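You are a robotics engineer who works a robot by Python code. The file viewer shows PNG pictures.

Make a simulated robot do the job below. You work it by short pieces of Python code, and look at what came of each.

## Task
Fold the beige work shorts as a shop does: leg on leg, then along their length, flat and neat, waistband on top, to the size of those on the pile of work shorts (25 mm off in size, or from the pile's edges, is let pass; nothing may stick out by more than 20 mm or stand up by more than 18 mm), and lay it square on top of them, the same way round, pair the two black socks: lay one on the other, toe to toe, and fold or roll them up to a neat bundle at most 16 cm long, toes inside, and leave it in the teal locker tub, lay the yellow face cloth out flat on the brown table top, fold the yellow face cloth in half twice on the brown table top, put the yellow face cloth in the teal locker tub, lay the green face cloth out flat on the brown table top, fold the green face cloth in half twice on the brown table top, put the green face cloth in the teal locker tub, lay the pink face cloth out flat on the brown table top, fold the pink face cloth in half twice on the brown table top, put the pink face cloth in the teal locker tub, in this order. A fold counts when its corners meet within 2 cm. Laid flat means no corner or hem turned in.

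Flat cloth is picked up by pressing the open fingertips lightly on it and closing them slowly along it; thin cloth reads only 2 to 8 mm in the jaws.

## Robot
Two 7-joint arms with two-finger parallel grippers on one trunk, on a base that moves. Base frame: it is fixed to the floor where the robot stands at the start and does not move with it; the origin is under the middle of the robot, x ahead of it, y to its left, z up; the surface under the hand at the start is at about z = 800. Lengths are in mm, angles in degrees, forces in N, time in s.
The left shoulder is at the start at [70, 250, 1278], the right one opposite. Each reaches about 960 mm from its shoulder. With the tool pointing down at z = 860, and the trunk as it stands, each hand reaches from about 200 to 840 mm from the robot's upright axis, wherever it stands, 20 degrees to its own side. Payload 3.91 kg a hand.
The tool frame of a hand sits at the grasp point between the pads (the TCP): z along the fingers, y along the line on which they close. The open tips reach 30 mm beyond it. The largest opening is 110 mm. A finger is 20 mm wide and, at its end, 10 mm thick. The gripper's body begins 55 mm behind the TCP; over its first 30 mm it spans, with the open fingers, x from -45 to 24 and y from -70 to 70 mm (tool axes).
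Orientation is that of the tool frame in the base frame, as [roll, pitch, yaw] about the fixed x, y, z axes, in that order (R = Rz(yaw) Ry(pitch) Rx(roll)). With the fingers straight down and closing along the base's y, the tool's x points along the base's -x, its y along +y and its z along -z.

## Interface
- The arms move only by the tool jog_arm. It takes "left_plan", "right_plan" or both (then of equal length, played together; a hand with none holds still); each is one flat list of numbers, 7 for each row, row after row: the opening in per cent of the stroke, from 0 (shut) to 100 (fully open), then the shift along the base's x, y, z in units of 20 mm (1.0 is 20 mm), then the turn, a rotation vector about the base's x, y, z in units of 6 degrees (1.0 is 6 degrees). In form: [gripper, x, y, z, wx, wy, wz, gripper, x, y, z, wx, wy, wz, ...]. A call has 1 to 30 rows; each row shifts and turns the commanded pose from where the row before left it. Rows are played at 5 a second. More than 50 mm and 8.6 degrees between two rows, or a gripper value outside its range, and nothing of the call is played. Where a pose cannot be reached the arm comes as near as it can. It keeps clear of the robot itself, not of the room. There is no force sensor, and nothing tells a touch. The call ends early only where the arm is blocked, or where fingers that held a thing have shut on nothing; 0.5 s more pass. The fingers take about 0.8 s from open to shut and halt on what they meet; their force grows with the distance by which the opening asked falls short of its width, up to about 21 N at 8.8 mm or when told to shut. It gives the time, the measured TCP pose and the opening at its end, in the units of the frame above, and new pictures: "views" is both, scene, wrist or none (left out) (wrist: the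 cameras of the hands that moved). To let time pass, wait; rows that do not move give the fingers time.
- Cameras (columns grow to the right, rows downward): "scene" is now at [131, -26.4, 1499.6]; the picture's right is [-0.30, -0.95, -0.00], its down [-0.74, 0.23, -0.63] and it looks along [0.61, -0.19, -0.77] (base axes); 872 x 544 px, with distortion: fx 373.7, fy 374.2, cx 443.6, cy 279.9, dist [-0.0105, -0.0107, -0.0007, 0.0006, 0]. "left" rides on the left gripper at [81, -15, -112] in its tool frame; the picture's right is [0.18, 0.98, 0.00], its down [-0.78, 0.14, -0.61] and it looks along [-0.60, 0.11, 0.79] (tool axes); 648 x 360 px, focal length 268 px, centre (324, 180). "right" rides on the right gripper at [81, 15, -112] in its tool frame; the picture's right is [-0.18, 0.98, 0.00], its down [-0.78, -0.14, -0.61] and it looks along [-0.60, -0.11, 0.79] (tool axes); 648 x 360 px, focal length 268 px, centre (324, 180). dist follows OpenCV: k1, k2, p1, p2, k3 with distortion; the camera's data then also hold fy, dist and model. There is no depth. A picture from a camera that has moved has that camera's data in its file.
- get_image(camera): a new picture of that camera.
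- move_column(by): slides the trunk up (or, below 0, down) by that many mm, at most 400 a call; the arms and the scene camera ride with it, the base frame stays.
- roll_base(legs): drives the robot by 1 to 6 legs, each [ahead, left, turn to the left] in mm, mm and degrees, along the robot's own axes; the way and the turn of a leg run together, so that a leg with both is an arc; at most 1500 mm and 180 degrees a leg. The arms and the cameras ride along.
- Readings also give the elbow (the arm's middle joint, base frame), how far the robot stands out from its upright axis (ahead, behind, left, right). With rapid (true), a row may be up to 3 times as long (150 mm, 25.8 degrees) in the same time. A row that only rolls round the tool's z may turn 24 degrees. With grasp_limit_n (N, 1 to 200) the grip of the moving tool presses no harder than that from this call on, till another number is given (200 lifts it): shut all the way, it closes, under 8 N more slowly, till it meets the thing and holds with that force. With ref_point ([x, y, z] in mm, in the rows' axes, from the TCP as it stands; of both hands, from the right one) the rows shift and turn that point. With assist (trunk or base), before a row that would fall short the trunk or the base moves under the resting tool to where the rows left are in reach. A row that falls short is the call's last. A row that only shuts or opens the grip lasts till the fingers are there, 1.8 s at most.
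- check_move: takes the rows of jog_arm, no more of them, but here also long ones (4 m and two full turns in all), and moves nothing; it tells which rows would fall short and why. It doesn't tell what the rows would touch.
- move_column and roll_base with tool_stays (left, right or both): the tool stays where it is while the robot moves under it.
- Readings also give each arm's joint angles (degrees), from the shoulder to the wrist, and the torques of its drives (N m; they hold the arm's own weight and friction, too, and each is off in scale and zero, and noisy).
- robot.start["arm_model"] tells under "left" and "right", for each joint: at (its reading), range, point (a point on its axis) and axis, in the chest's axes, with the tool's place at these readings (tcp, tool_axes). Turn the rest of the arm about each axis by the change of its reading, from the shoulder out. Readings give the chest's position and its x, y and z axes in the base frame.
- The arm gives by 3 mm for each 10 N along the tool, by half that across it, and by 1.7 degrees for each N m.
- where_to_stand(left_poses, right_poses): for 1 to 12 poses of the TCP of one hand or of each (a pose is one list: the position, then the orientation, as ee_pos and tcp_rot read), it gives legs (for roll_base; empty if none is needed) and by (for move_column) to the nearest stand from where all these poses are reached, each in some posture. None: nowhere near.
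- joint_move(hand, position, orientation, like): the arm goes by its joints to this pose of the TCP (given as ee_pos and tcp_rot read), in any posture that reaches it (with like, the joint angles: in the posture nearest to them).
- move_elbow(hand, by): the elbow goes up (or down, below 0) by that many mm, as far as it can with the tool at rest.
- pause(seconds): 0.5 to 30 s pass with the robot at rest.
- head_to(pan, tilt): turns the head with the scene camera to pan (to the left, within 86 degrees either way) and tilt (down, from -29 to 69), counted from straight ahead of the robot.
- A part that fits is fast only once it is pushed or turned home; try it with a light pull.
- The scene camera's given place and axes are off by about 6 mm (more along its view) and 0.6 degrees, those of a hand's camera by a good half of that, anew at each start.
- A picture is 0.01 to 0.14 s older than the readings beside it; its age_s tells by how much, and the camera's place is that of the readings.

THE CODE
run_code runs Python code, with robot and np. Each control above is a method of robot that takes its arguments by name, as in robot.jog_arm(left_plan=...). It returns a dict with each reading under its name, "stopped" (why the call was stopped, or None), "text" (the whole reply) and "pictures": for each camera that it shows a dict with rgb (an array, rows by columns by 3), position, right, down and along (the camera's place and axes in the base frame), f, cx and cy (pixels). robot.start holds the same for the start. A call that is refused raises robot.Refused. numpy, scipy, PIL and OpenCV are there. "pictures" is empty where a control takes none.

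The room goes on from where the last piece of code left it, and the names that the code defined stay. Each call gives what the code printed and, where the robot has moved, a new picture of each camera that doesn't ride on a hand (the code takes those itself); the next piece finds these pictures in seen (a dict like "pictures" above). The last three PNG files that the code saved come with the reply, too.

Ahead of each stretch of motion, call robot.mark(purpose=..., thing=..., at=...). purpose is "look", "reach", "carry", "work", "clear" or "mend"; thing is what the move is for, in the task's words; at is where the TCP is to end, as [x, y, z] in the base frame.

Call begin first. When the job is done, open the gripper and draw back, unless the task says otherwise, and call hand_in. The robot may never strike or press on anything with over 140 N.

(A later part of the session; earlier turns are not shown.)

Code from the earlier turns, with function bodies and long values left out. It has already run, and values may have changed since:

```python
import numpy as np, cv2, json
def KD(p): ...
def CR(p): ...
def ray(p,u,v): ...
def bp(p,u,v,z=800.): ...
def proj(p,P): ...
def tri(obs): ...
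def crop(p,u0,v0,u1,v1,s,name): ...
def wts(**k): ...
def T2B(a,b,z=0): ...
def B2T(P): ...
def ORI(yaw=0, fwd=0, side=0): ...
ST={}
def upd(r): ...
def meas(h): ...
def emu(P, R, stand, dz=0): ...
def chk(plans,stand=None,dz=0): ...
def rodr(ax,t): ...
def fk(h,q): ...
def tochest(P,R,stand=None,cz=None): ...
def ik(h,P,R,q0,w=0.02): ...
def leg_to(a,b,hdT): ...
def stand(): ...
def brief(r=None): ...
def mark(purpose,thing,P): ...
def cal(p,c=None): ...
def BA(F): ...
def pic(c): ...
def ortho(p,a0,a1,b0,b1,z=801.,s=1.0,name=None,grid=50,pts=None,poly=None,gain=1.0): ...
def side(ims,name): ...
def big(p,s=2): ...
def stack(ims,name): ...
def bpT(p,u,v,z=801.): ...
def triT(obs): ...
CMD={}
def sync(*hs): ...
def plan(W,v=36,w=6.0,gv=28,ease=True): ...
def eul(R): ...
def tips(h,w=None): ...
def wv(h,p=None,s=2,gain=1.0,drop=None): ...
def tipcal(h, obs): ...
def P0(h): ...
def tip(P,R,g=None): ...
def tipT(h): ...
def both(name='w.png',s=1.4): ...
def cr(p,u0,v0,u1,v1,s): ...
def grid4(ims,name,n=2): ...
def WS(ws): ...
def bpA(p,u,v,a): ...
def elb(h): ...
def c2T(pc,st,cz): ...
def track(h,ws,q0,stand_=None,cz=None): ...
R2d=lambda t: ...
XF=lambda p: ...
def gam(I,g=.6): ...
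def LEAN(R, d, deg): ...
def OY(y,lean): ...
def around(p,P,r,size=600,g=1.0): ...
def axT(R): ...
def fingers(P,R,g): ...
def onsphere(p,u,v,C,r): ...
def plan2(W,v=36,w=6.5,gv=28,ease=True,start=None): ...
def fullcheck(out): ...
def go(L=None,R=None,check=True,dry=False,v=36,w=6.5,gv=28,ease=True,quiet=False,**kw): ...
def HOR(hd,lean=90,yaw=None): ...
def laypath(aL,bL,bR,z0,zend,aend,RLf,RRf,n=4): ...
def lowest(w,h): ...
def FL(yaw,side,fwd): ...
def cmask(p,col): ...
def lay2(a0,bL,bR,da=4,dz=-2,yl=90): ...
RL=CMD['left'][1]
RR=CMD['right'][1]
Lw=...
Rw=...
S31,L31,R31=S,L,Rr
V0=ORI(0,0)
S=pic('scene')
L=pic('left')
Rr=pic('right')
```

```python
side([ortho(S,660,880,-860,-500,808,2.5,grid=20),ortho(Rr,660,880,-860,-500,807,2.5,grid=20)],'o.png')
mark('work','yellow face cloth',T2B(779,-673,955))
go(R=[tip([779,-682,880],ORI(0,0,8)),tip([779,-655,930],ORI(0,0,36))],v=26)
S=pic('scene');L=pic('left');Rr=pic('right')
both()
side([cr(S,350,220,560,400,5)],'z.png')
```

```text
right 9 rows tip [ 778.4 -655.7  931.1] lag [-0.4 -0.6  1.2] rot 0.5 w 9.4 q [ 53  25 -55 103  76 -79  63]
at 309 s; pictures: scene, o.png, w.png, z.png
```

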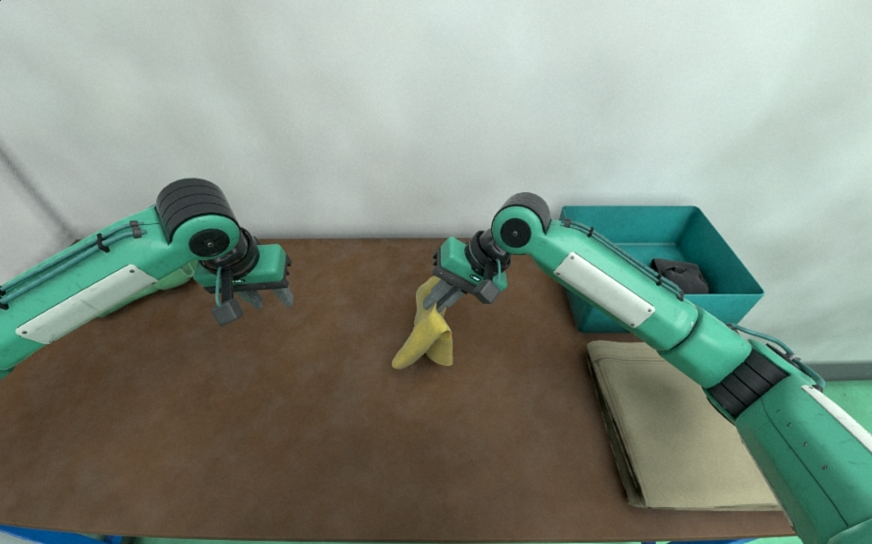

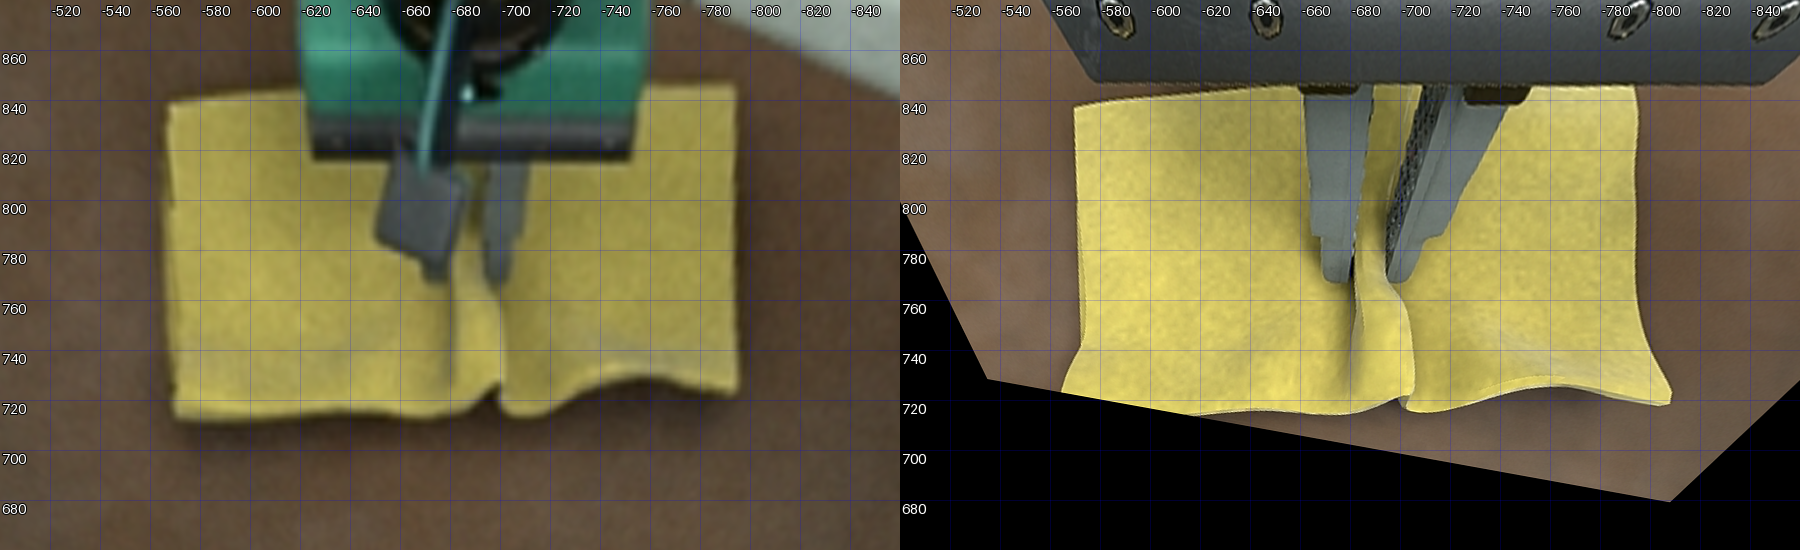

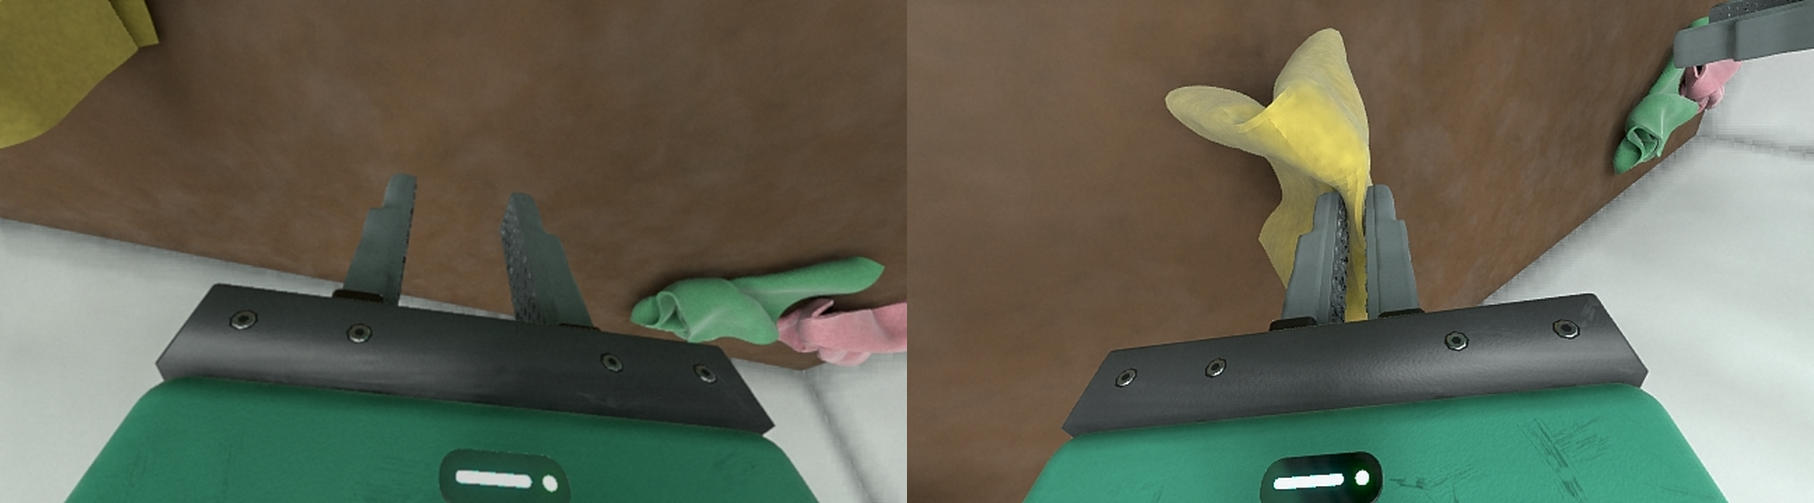

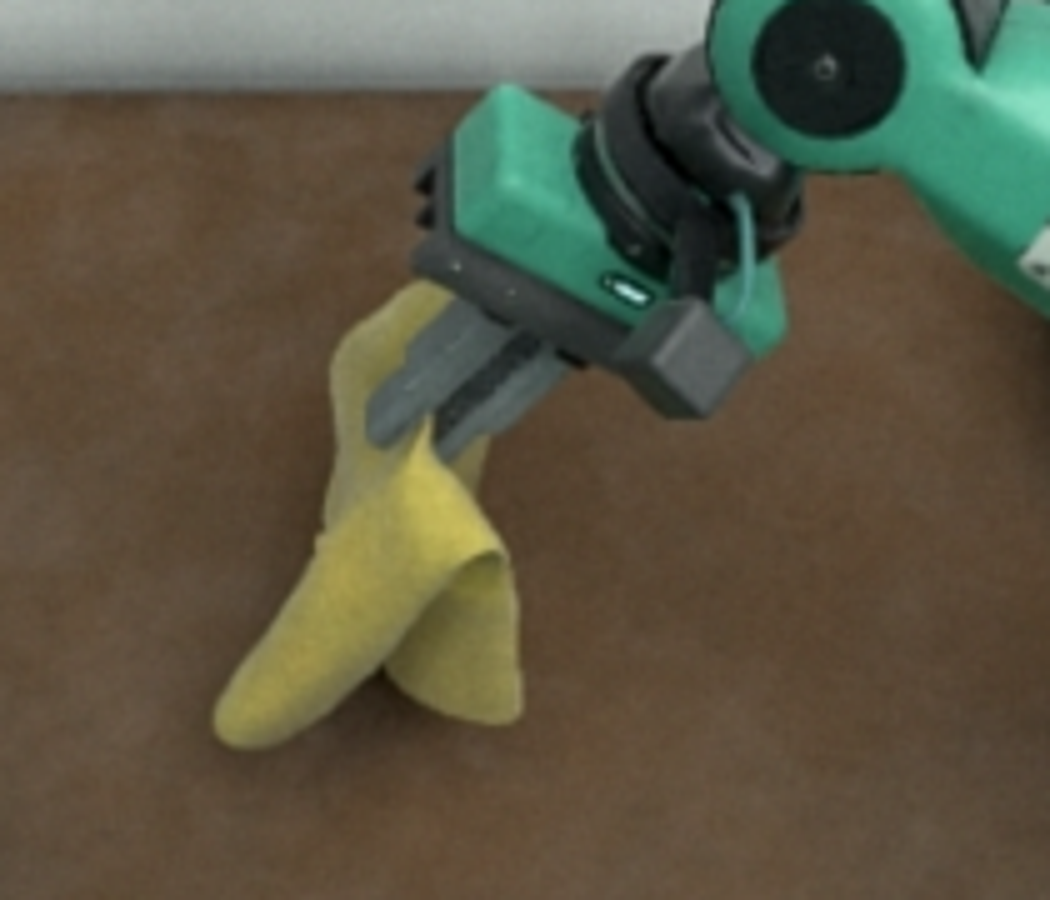

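```python
print('near-left',triT([(S,395,367),(Rr,303,21)]))
print('near-right',triT([(S,452,363),(Rr,186,70)]))
print('apex',triT([(S,449,331),(Rr,240,92)]))
side([cr(Rr,160,0,380,240,4),cr(L,0,0,160,130,5)],'z.png')
print(tipT('right'))
```

```text
near-left (array([ 723. , -591.1,  830.3]), array([0.3, 0.3]))
near-right (array([ 730.7, -694.6,  831. ]), array([0., 0.]))
apex (array([ 731.4, -689.1,  927.6]), array([0.8, 0.8]))
[ 778.4 -655.7  931.1]
at 309 s; pictures: z.png
```

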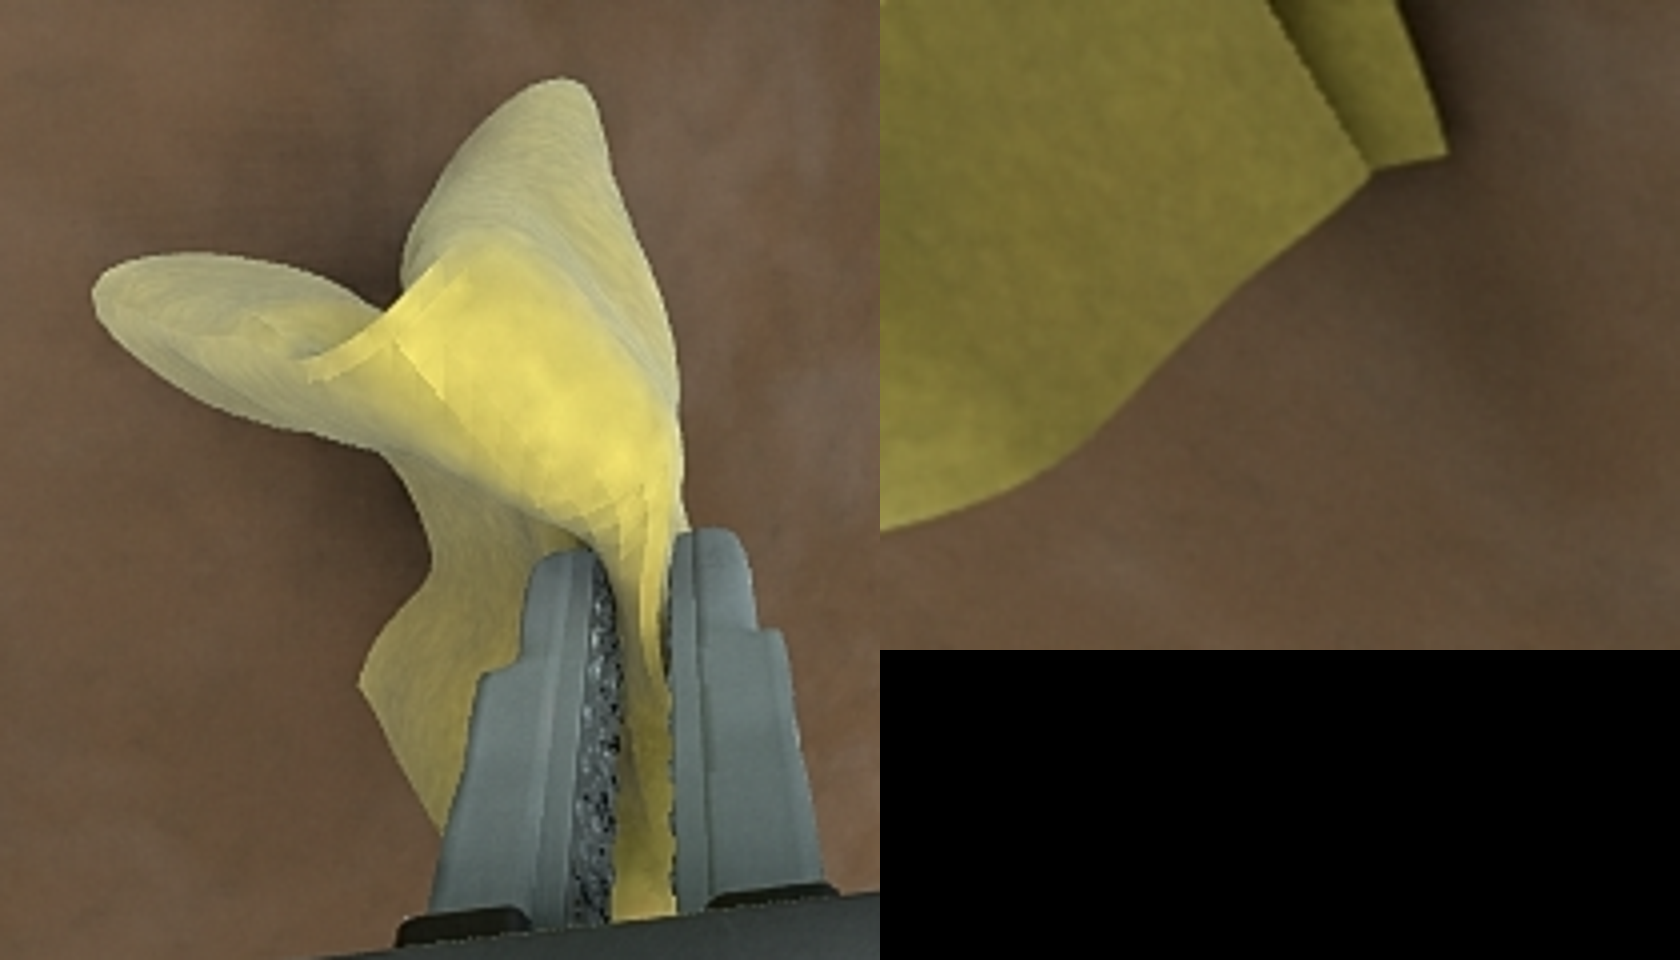

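```python
Rw=[tip([779,-678,912],ORI(0,0,42)),tip([779,-735,870],ORI(0,0,46)),tip([779,-782,834],ORI(0,0,47)),tip([779,-810,817],ORI(0,0,47))]
print(lowest(Rw[-1],'right'))
track('right',WS(Rw),np.array(ST['right_joint angles']))
```

```text
{'body': np.float64(829.6), 'tip': np.float64(808.2), 'cam': np.float64(904.0)}
right [ 779. -698.  934.] q [ 47.  29. -52. 102.  79. -74.  56.] err 0.0 elbowT [  563. -1107.   968.]
right [ 779. -757.  891.] q [ 40.  35. -48. 101.  84. -69.  44.] err 0.0 elbowT [  518. -1147.   953.]
right [ 779. -804.  854.] q [ 35.  39. -46.  98.  88. -67.  35.] err 0.0 elbowT [  488. -1170.   950.]
right [ 779. -832.  837.] q [ 33.  41. -45.  97.  91. -67.  30.] err 0.0 elbowT [  475. -1181.   951.]
at 309 s; pictures: none, as the robot has not moved
```

```python
mark('work','yellow face cloth',T2B(*Rw[-1][0]))
upd(robot.move_elbow(hand='right',by=90)); print(elb('right'))
go(R=Rw,v=20)
print(elb('right'))
S=pic('scene');L=pic('left');Rr=pic('right')
both()
side([cr(S,400,260,600,420,5),cr(Rr,180,0,460,240,3.3)],'z.png')
```

```text
[  620. -1119.  1073.]
right 13 rows tip [ 778.4 -810.9  817.9] lag [-0.4 -0.9  0.8] rot 0.5 w 9.4 q [ 49  48 -68  97 103 -54  29]
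[  505. -1218.  1023.]
at 313 s; pictures: scene, w.png, z.png
```

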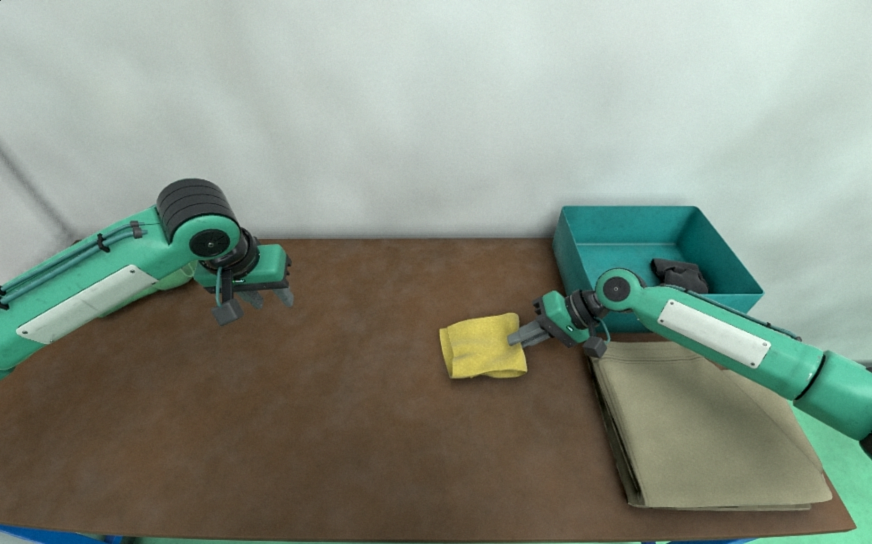

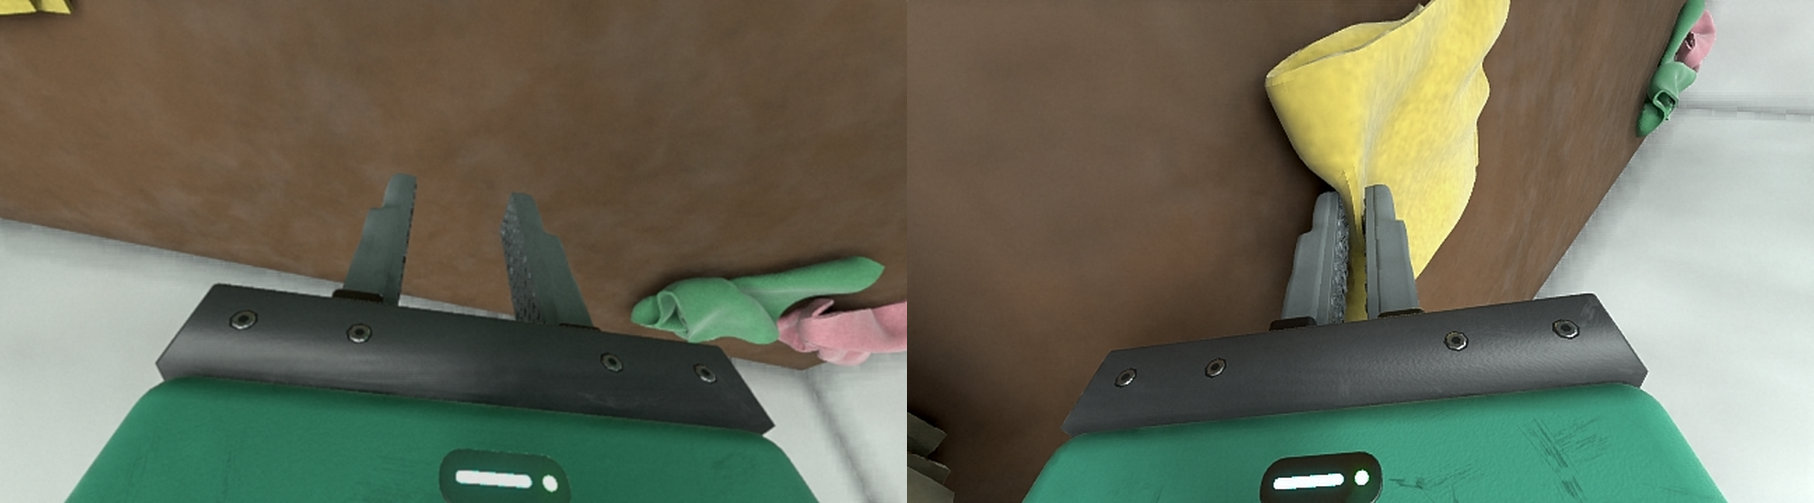

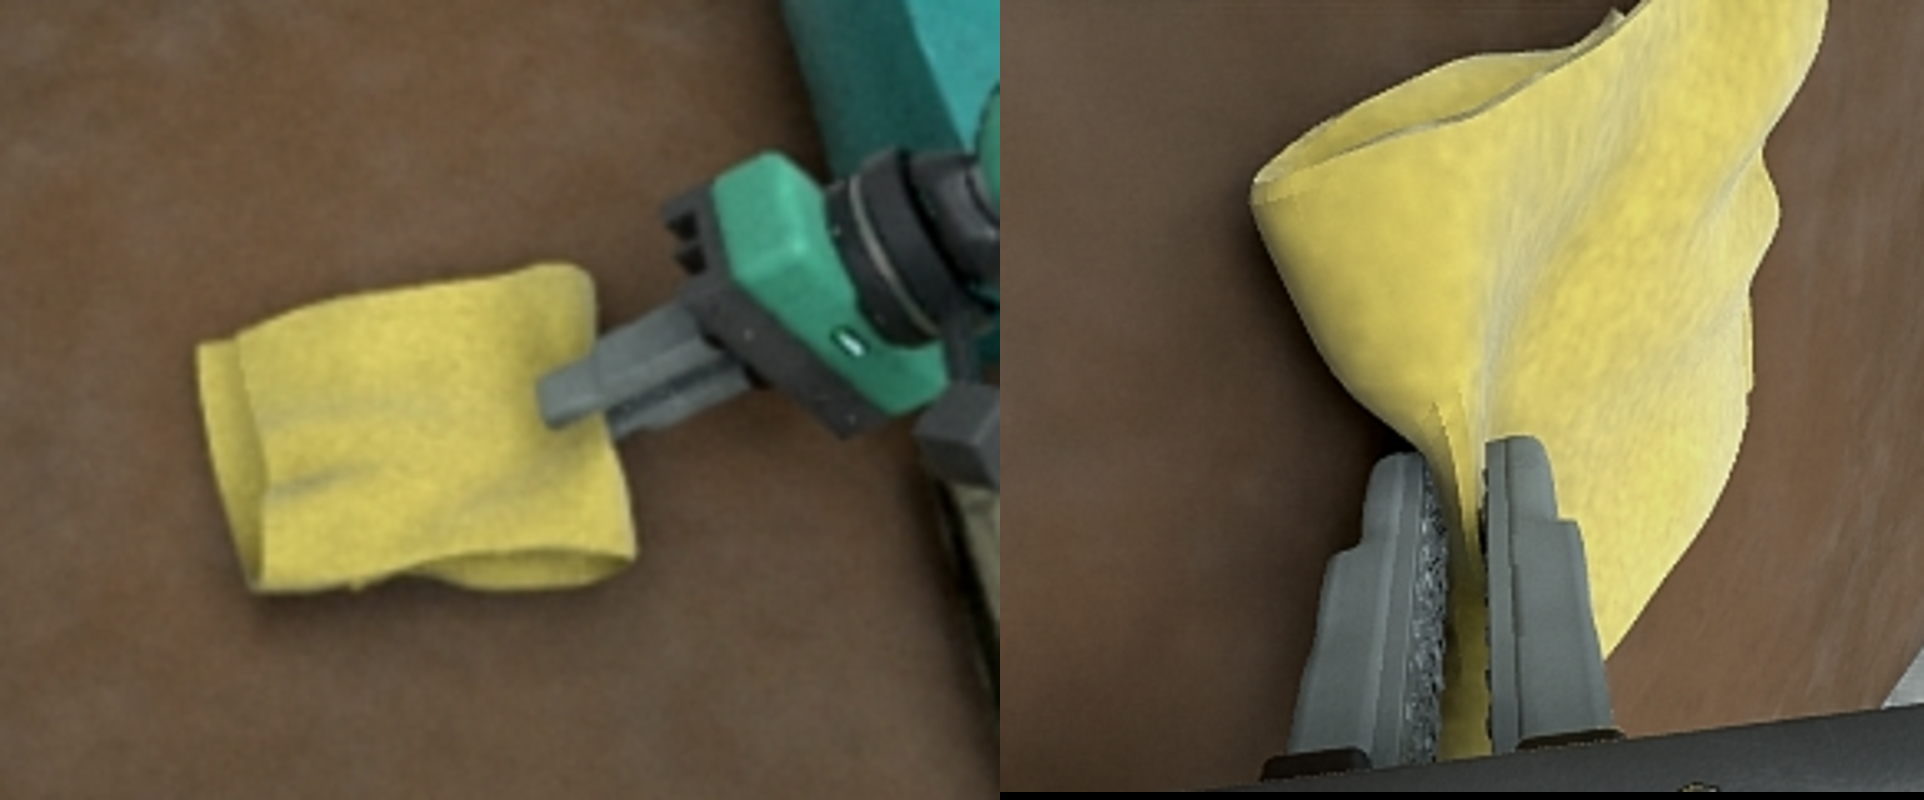

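```python
side([ortho(S,690,880,-860,-650,812,4.5,grid=20),cr(L,0,0,100,60,8)],'o.png')
print(bpT(S,400+355/5,260+587/5,803),bpT(S,400+255/5,260+590/5,810),bpT(S,400+198/5,260+345/5,810),bpT(S,400+238/5,260+338/5,815))
```

```text
[ 717.  -730.5  803. ] [ 712.1 -693.1  810. ] [ 823.  -671.6  810. ] [ 822.7 -687.9  815. ]
at 313 s; pictures: o.png
```

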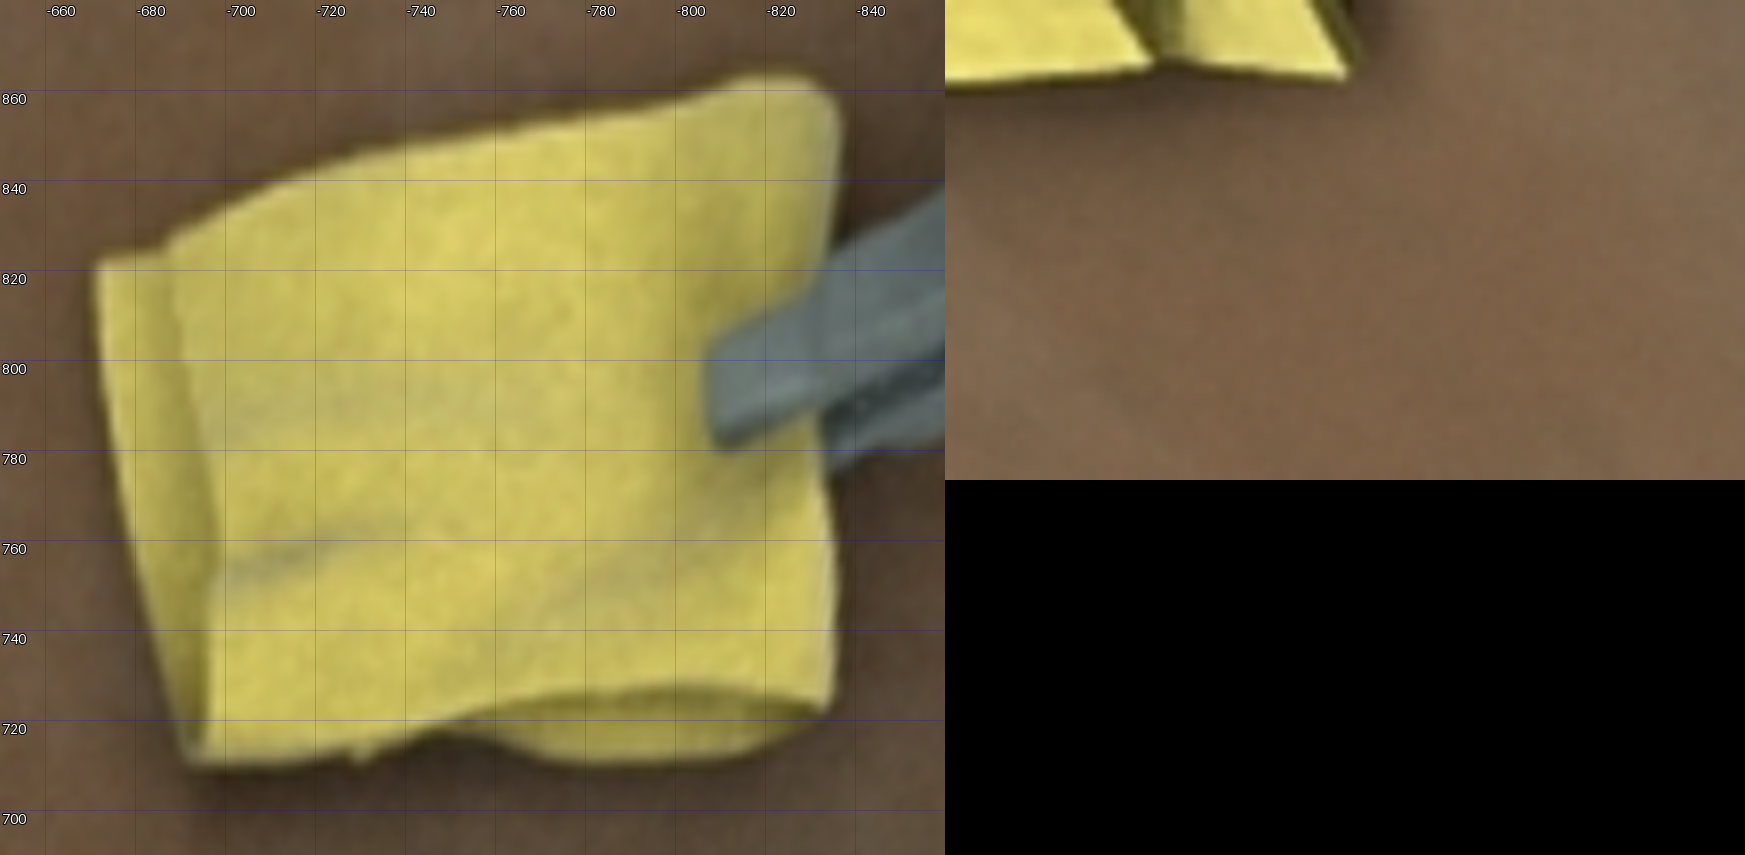

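```python
RR=CMD['right'][1]
Rw=[tip([779,-804,824],RR,28),tip([779,-842,830],RR,30),tip([775,-862,905],ORI(0,0,38),40)]
Lw=[tip([768,-440,948],ORI(-2,12),40),tip([760,-520,920],ORI(-15,8,-5),40),tip([745,-615,885],ORI(-30,4,-8),40)]
print(lowest(Rw[1],'right'))
mark('mend','yellow face cloth',T2B(*Lw[-1][0]))
go(L=Lw,R=Rw,v=[14,22,30],gv=12)
S=pic('scene');L=pic('left');Rr=pic('right')
both()
side([ortho(S,690,880,-860,-650,812,4.5,grid=20),cr(Rr,200,0,440,200,4)],'o.png')
```

```text
{'body': np.float64(842.6), 'tip': np.float64(821.2), 'cam': np.float64(917.0)}
left 12 rows tip [ 745.  -613.6  884.4] lag [-0.   1.4 -0.6] rot 0.3 w 38.6 q [ 60  31 -69 111  65 -94  44]
right 12 rows tip [ 774.  -862.1  906. ] lag [-0.9 -0.   1.1] rot 0.2 w 40.6 q [ 59  56 -67 106 100 -64  40]
at 317 s; pictures: scene, w.png, o.png
```

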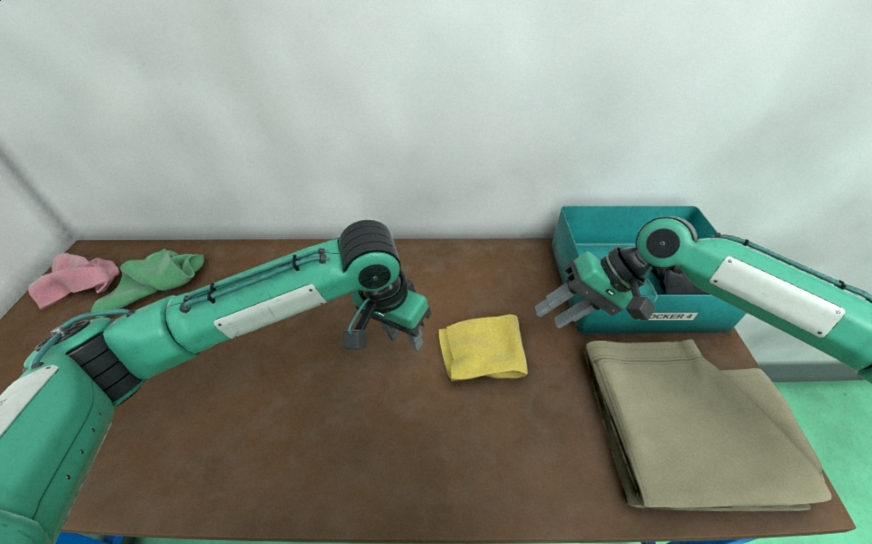

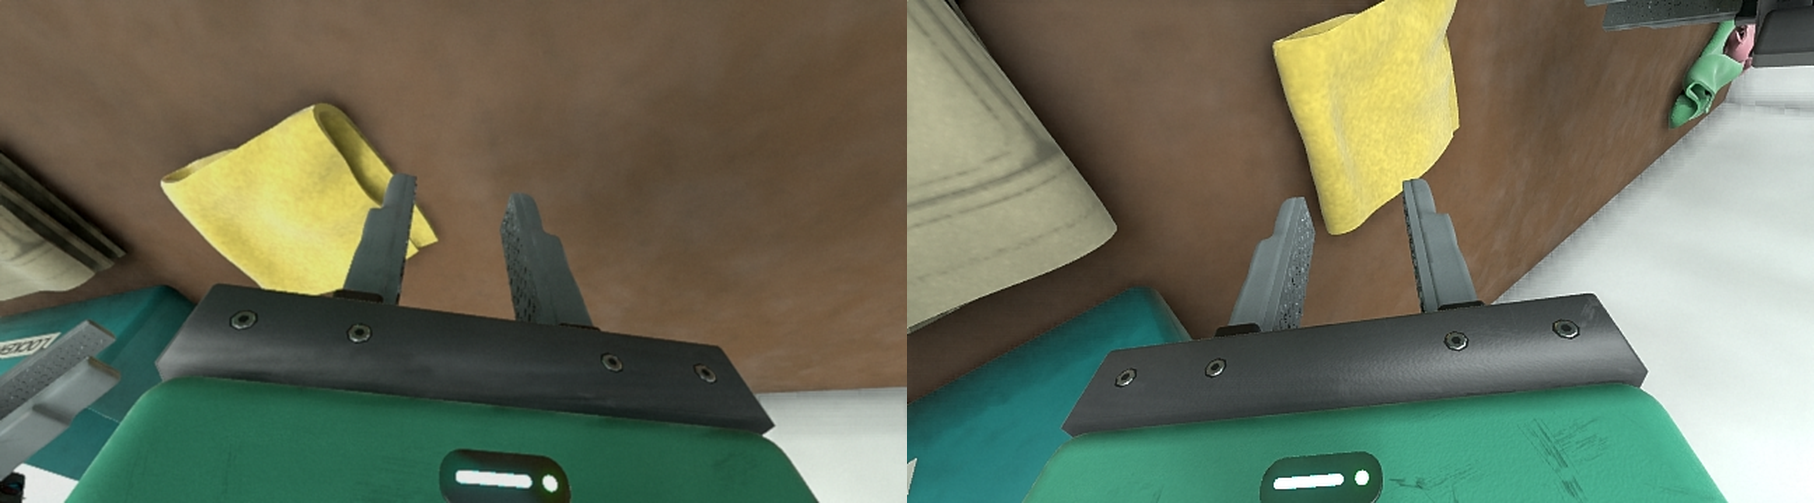

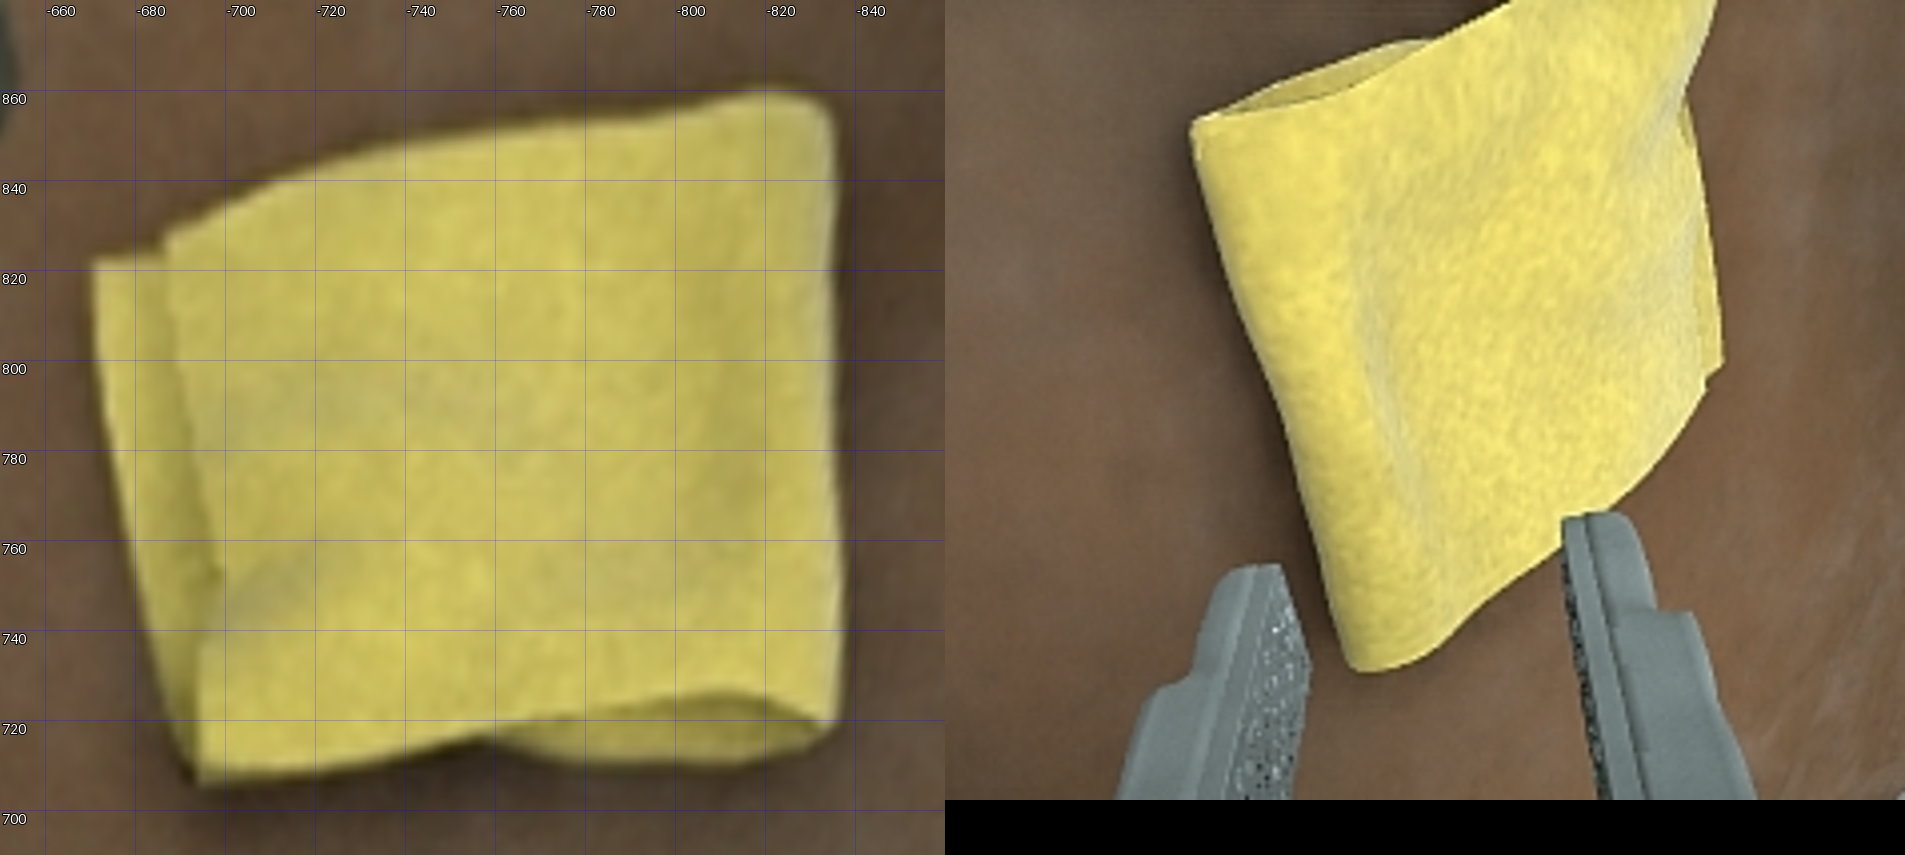

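```python
side([ortho(L,690,880,-860,-650,806,4.5,grid=20),cr(L,100,60,330,220,4)],'o.png')
```

```text
at 317 s; pictures: o.png
```

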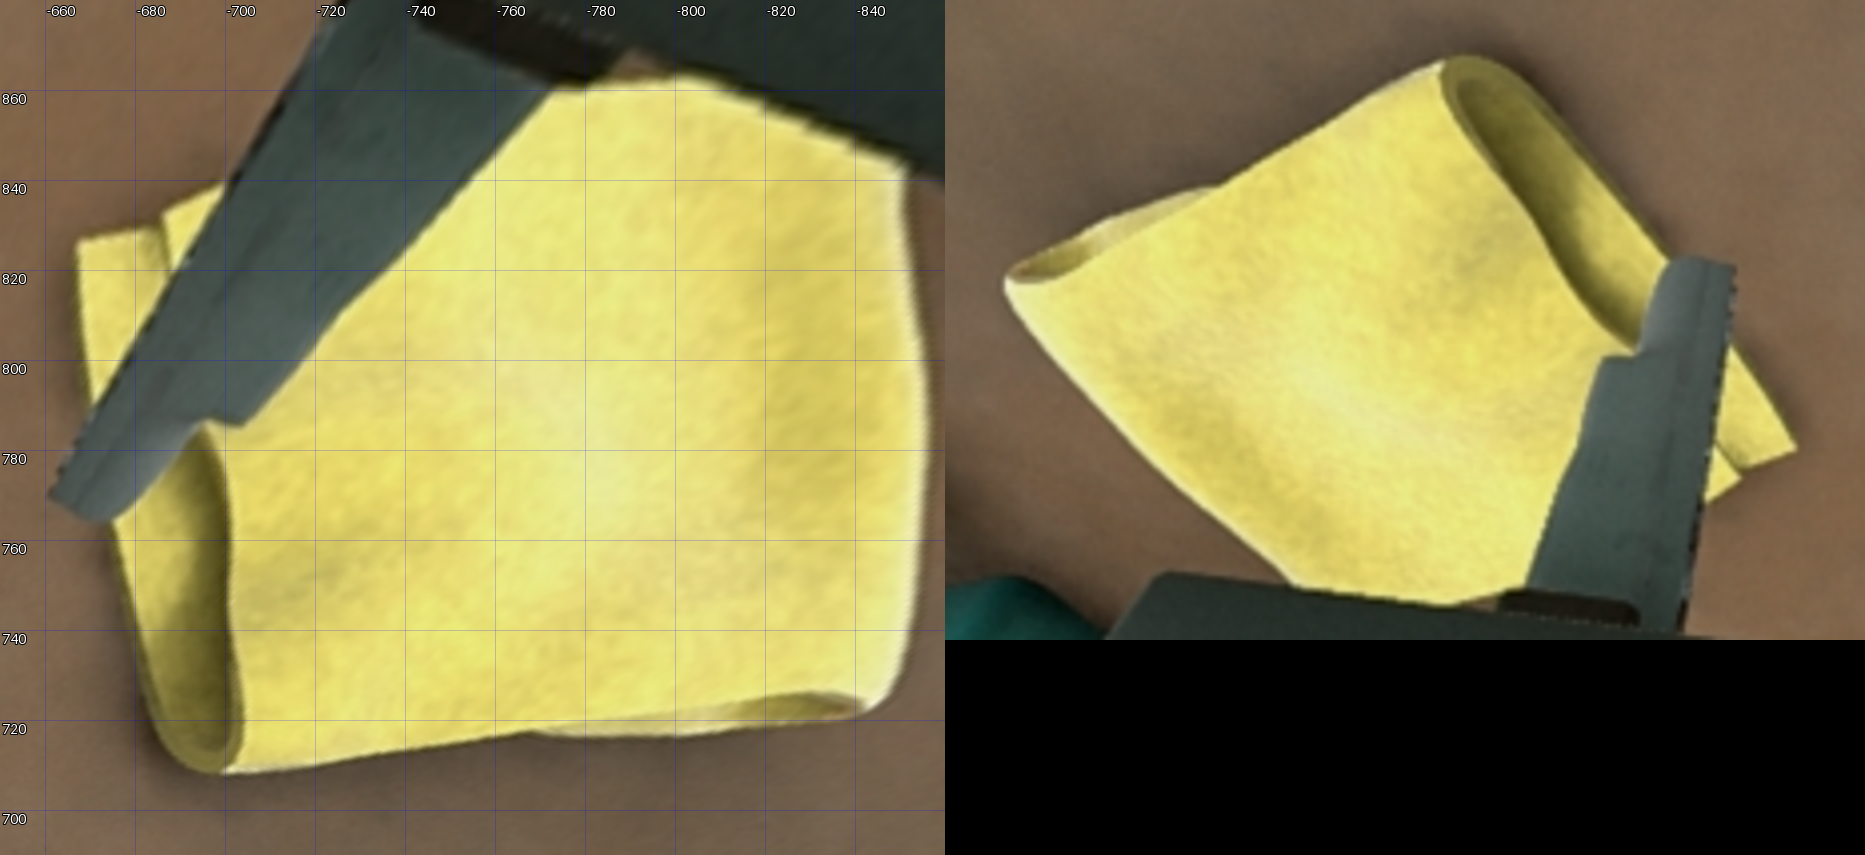

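```python
R0=OY(-84,3)
print(fingers([815,-672,803],R0,36))
mark('mend','yellow face cloth',T2B(815,-672,832))
Lw=[tip([795,-655,868],ORI(-66,0,-3),37),tip([815,-672,826],R0,36)]
Rw=[tip([790,-868,985],ORI(35,8,36),40),tip([800,-872,1030],ORI(62,8,42),40)]
go(L=Lw,R=Rw,v=24)
L=pic('left')
side([ortho(L,760,870,-740,-630,805,6,grid=10),cr(L,200,40,460,220,3.5)],'o.png')
```

```text
(array([ 792.2, -674.4,  804.2]), array([ 837.8, -669.6,  801.8]))
left 12 rows tip [ 815.2 -670.3  825.6] lag [ 0.3  1.7 -0.4] rot 0.1 w 35.5 q [ 67  16 -80  84  70 -91 -18]
right 12 rows tip [ 799.5 -872.3 1030.8] lag [-0.5 -0.2  0.9] rot 0.3 w 40.6 q [ 64  58 -58 109 103 -67 -15]
at 320 s; pictures: scene, o.png
```

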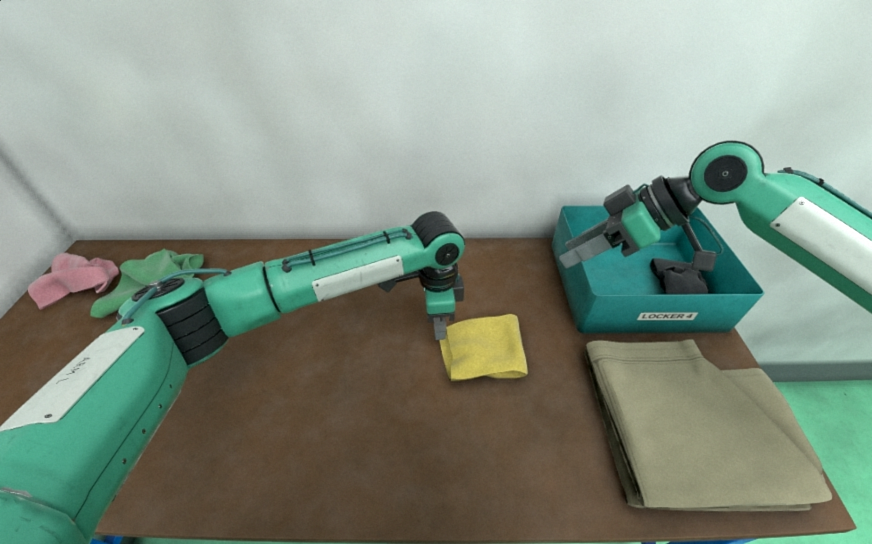

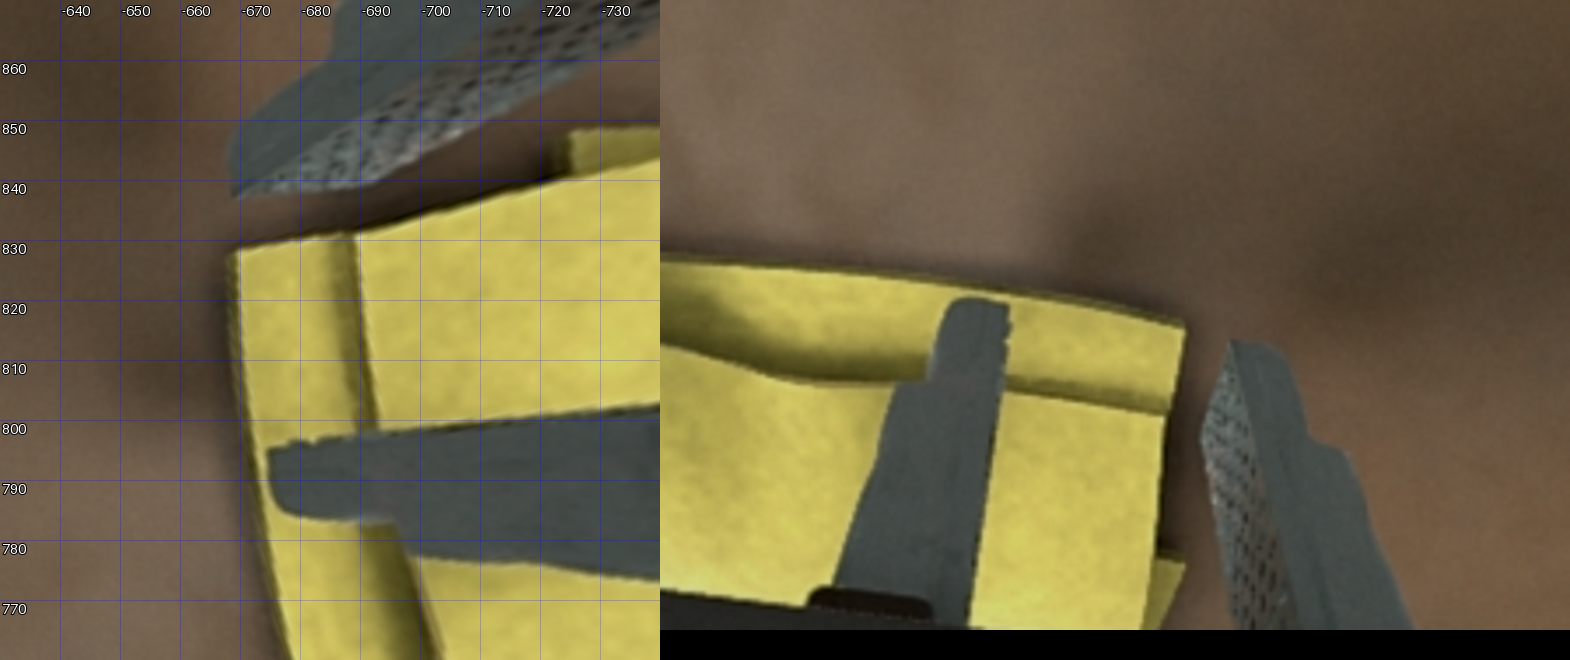

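```python
go(L=[tip([817,-674,810],R0,37),tip([817,-674,799.8],R0,37)],v=[14,6])
go(L=[tip([807,-675,799.5],R0,14),(None,None,0)],v=6,gv=6,ease=False)
L=pic('left')
side([cr(L,200,40,460,220,4)],'o.png')
```

```text
left 5 rows tip [ 817.5 -672.9  802.1] lag [0.5 1.2 2.3] rot 0.2 w 35.5 q [ 65  16 -81  82  69 -89 -19]
left 5 rows tip [ 807.4 -673.9  802.1] lag [0.5 1.4 2.6] rot 0.5 w 5.9 q [ 65  16 -81  84  69 -90 -18]
at 327 s; pictures: scene, o.png
```

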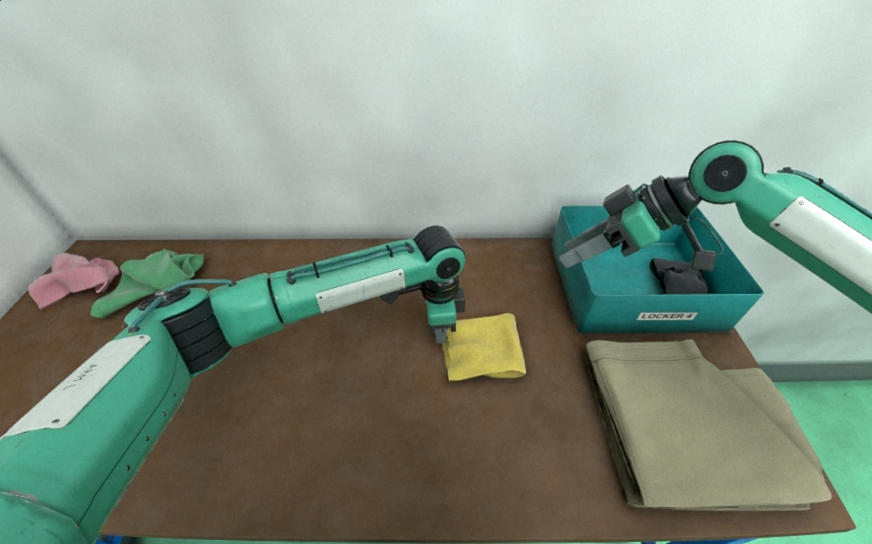

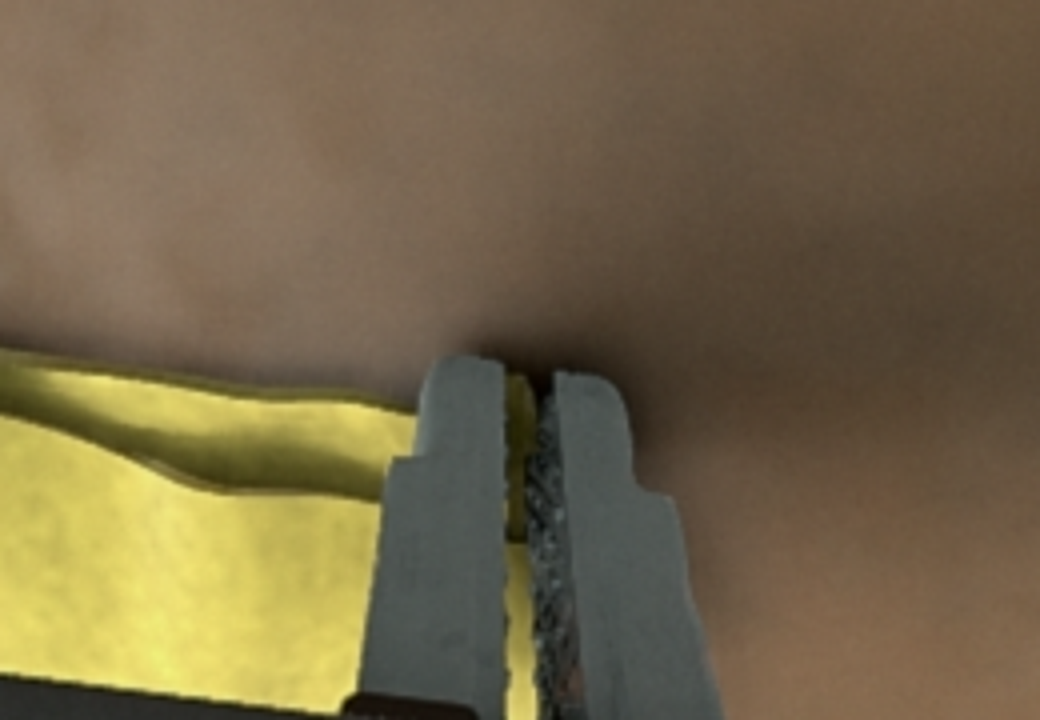

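```python
mark('mend','yellow face cloth',T2B(880,-600,1240))
go(L=[tip([805,-672,860],ORI(-86,3,-3)),tip([830,-640,1040],ORI(-90,6,-10)),tip([880,-600,1212],ORI(-90,8,-12))],v=[20,34,34])
S=pic('scene');L=pic('left');Rr=pic('right')
both()
side([cr(S,310,70,480,330,4)],'z.png')
```

```text
left 16 rows tip [ 880.4 -598.8 1211.5] lag [ 0.5  1.1 -0.5] rot 0.4 w 5.9 q [  98   25  -68   82   94 -102  -30]
at 331 s; pictures: scene, w.png, z.png
```

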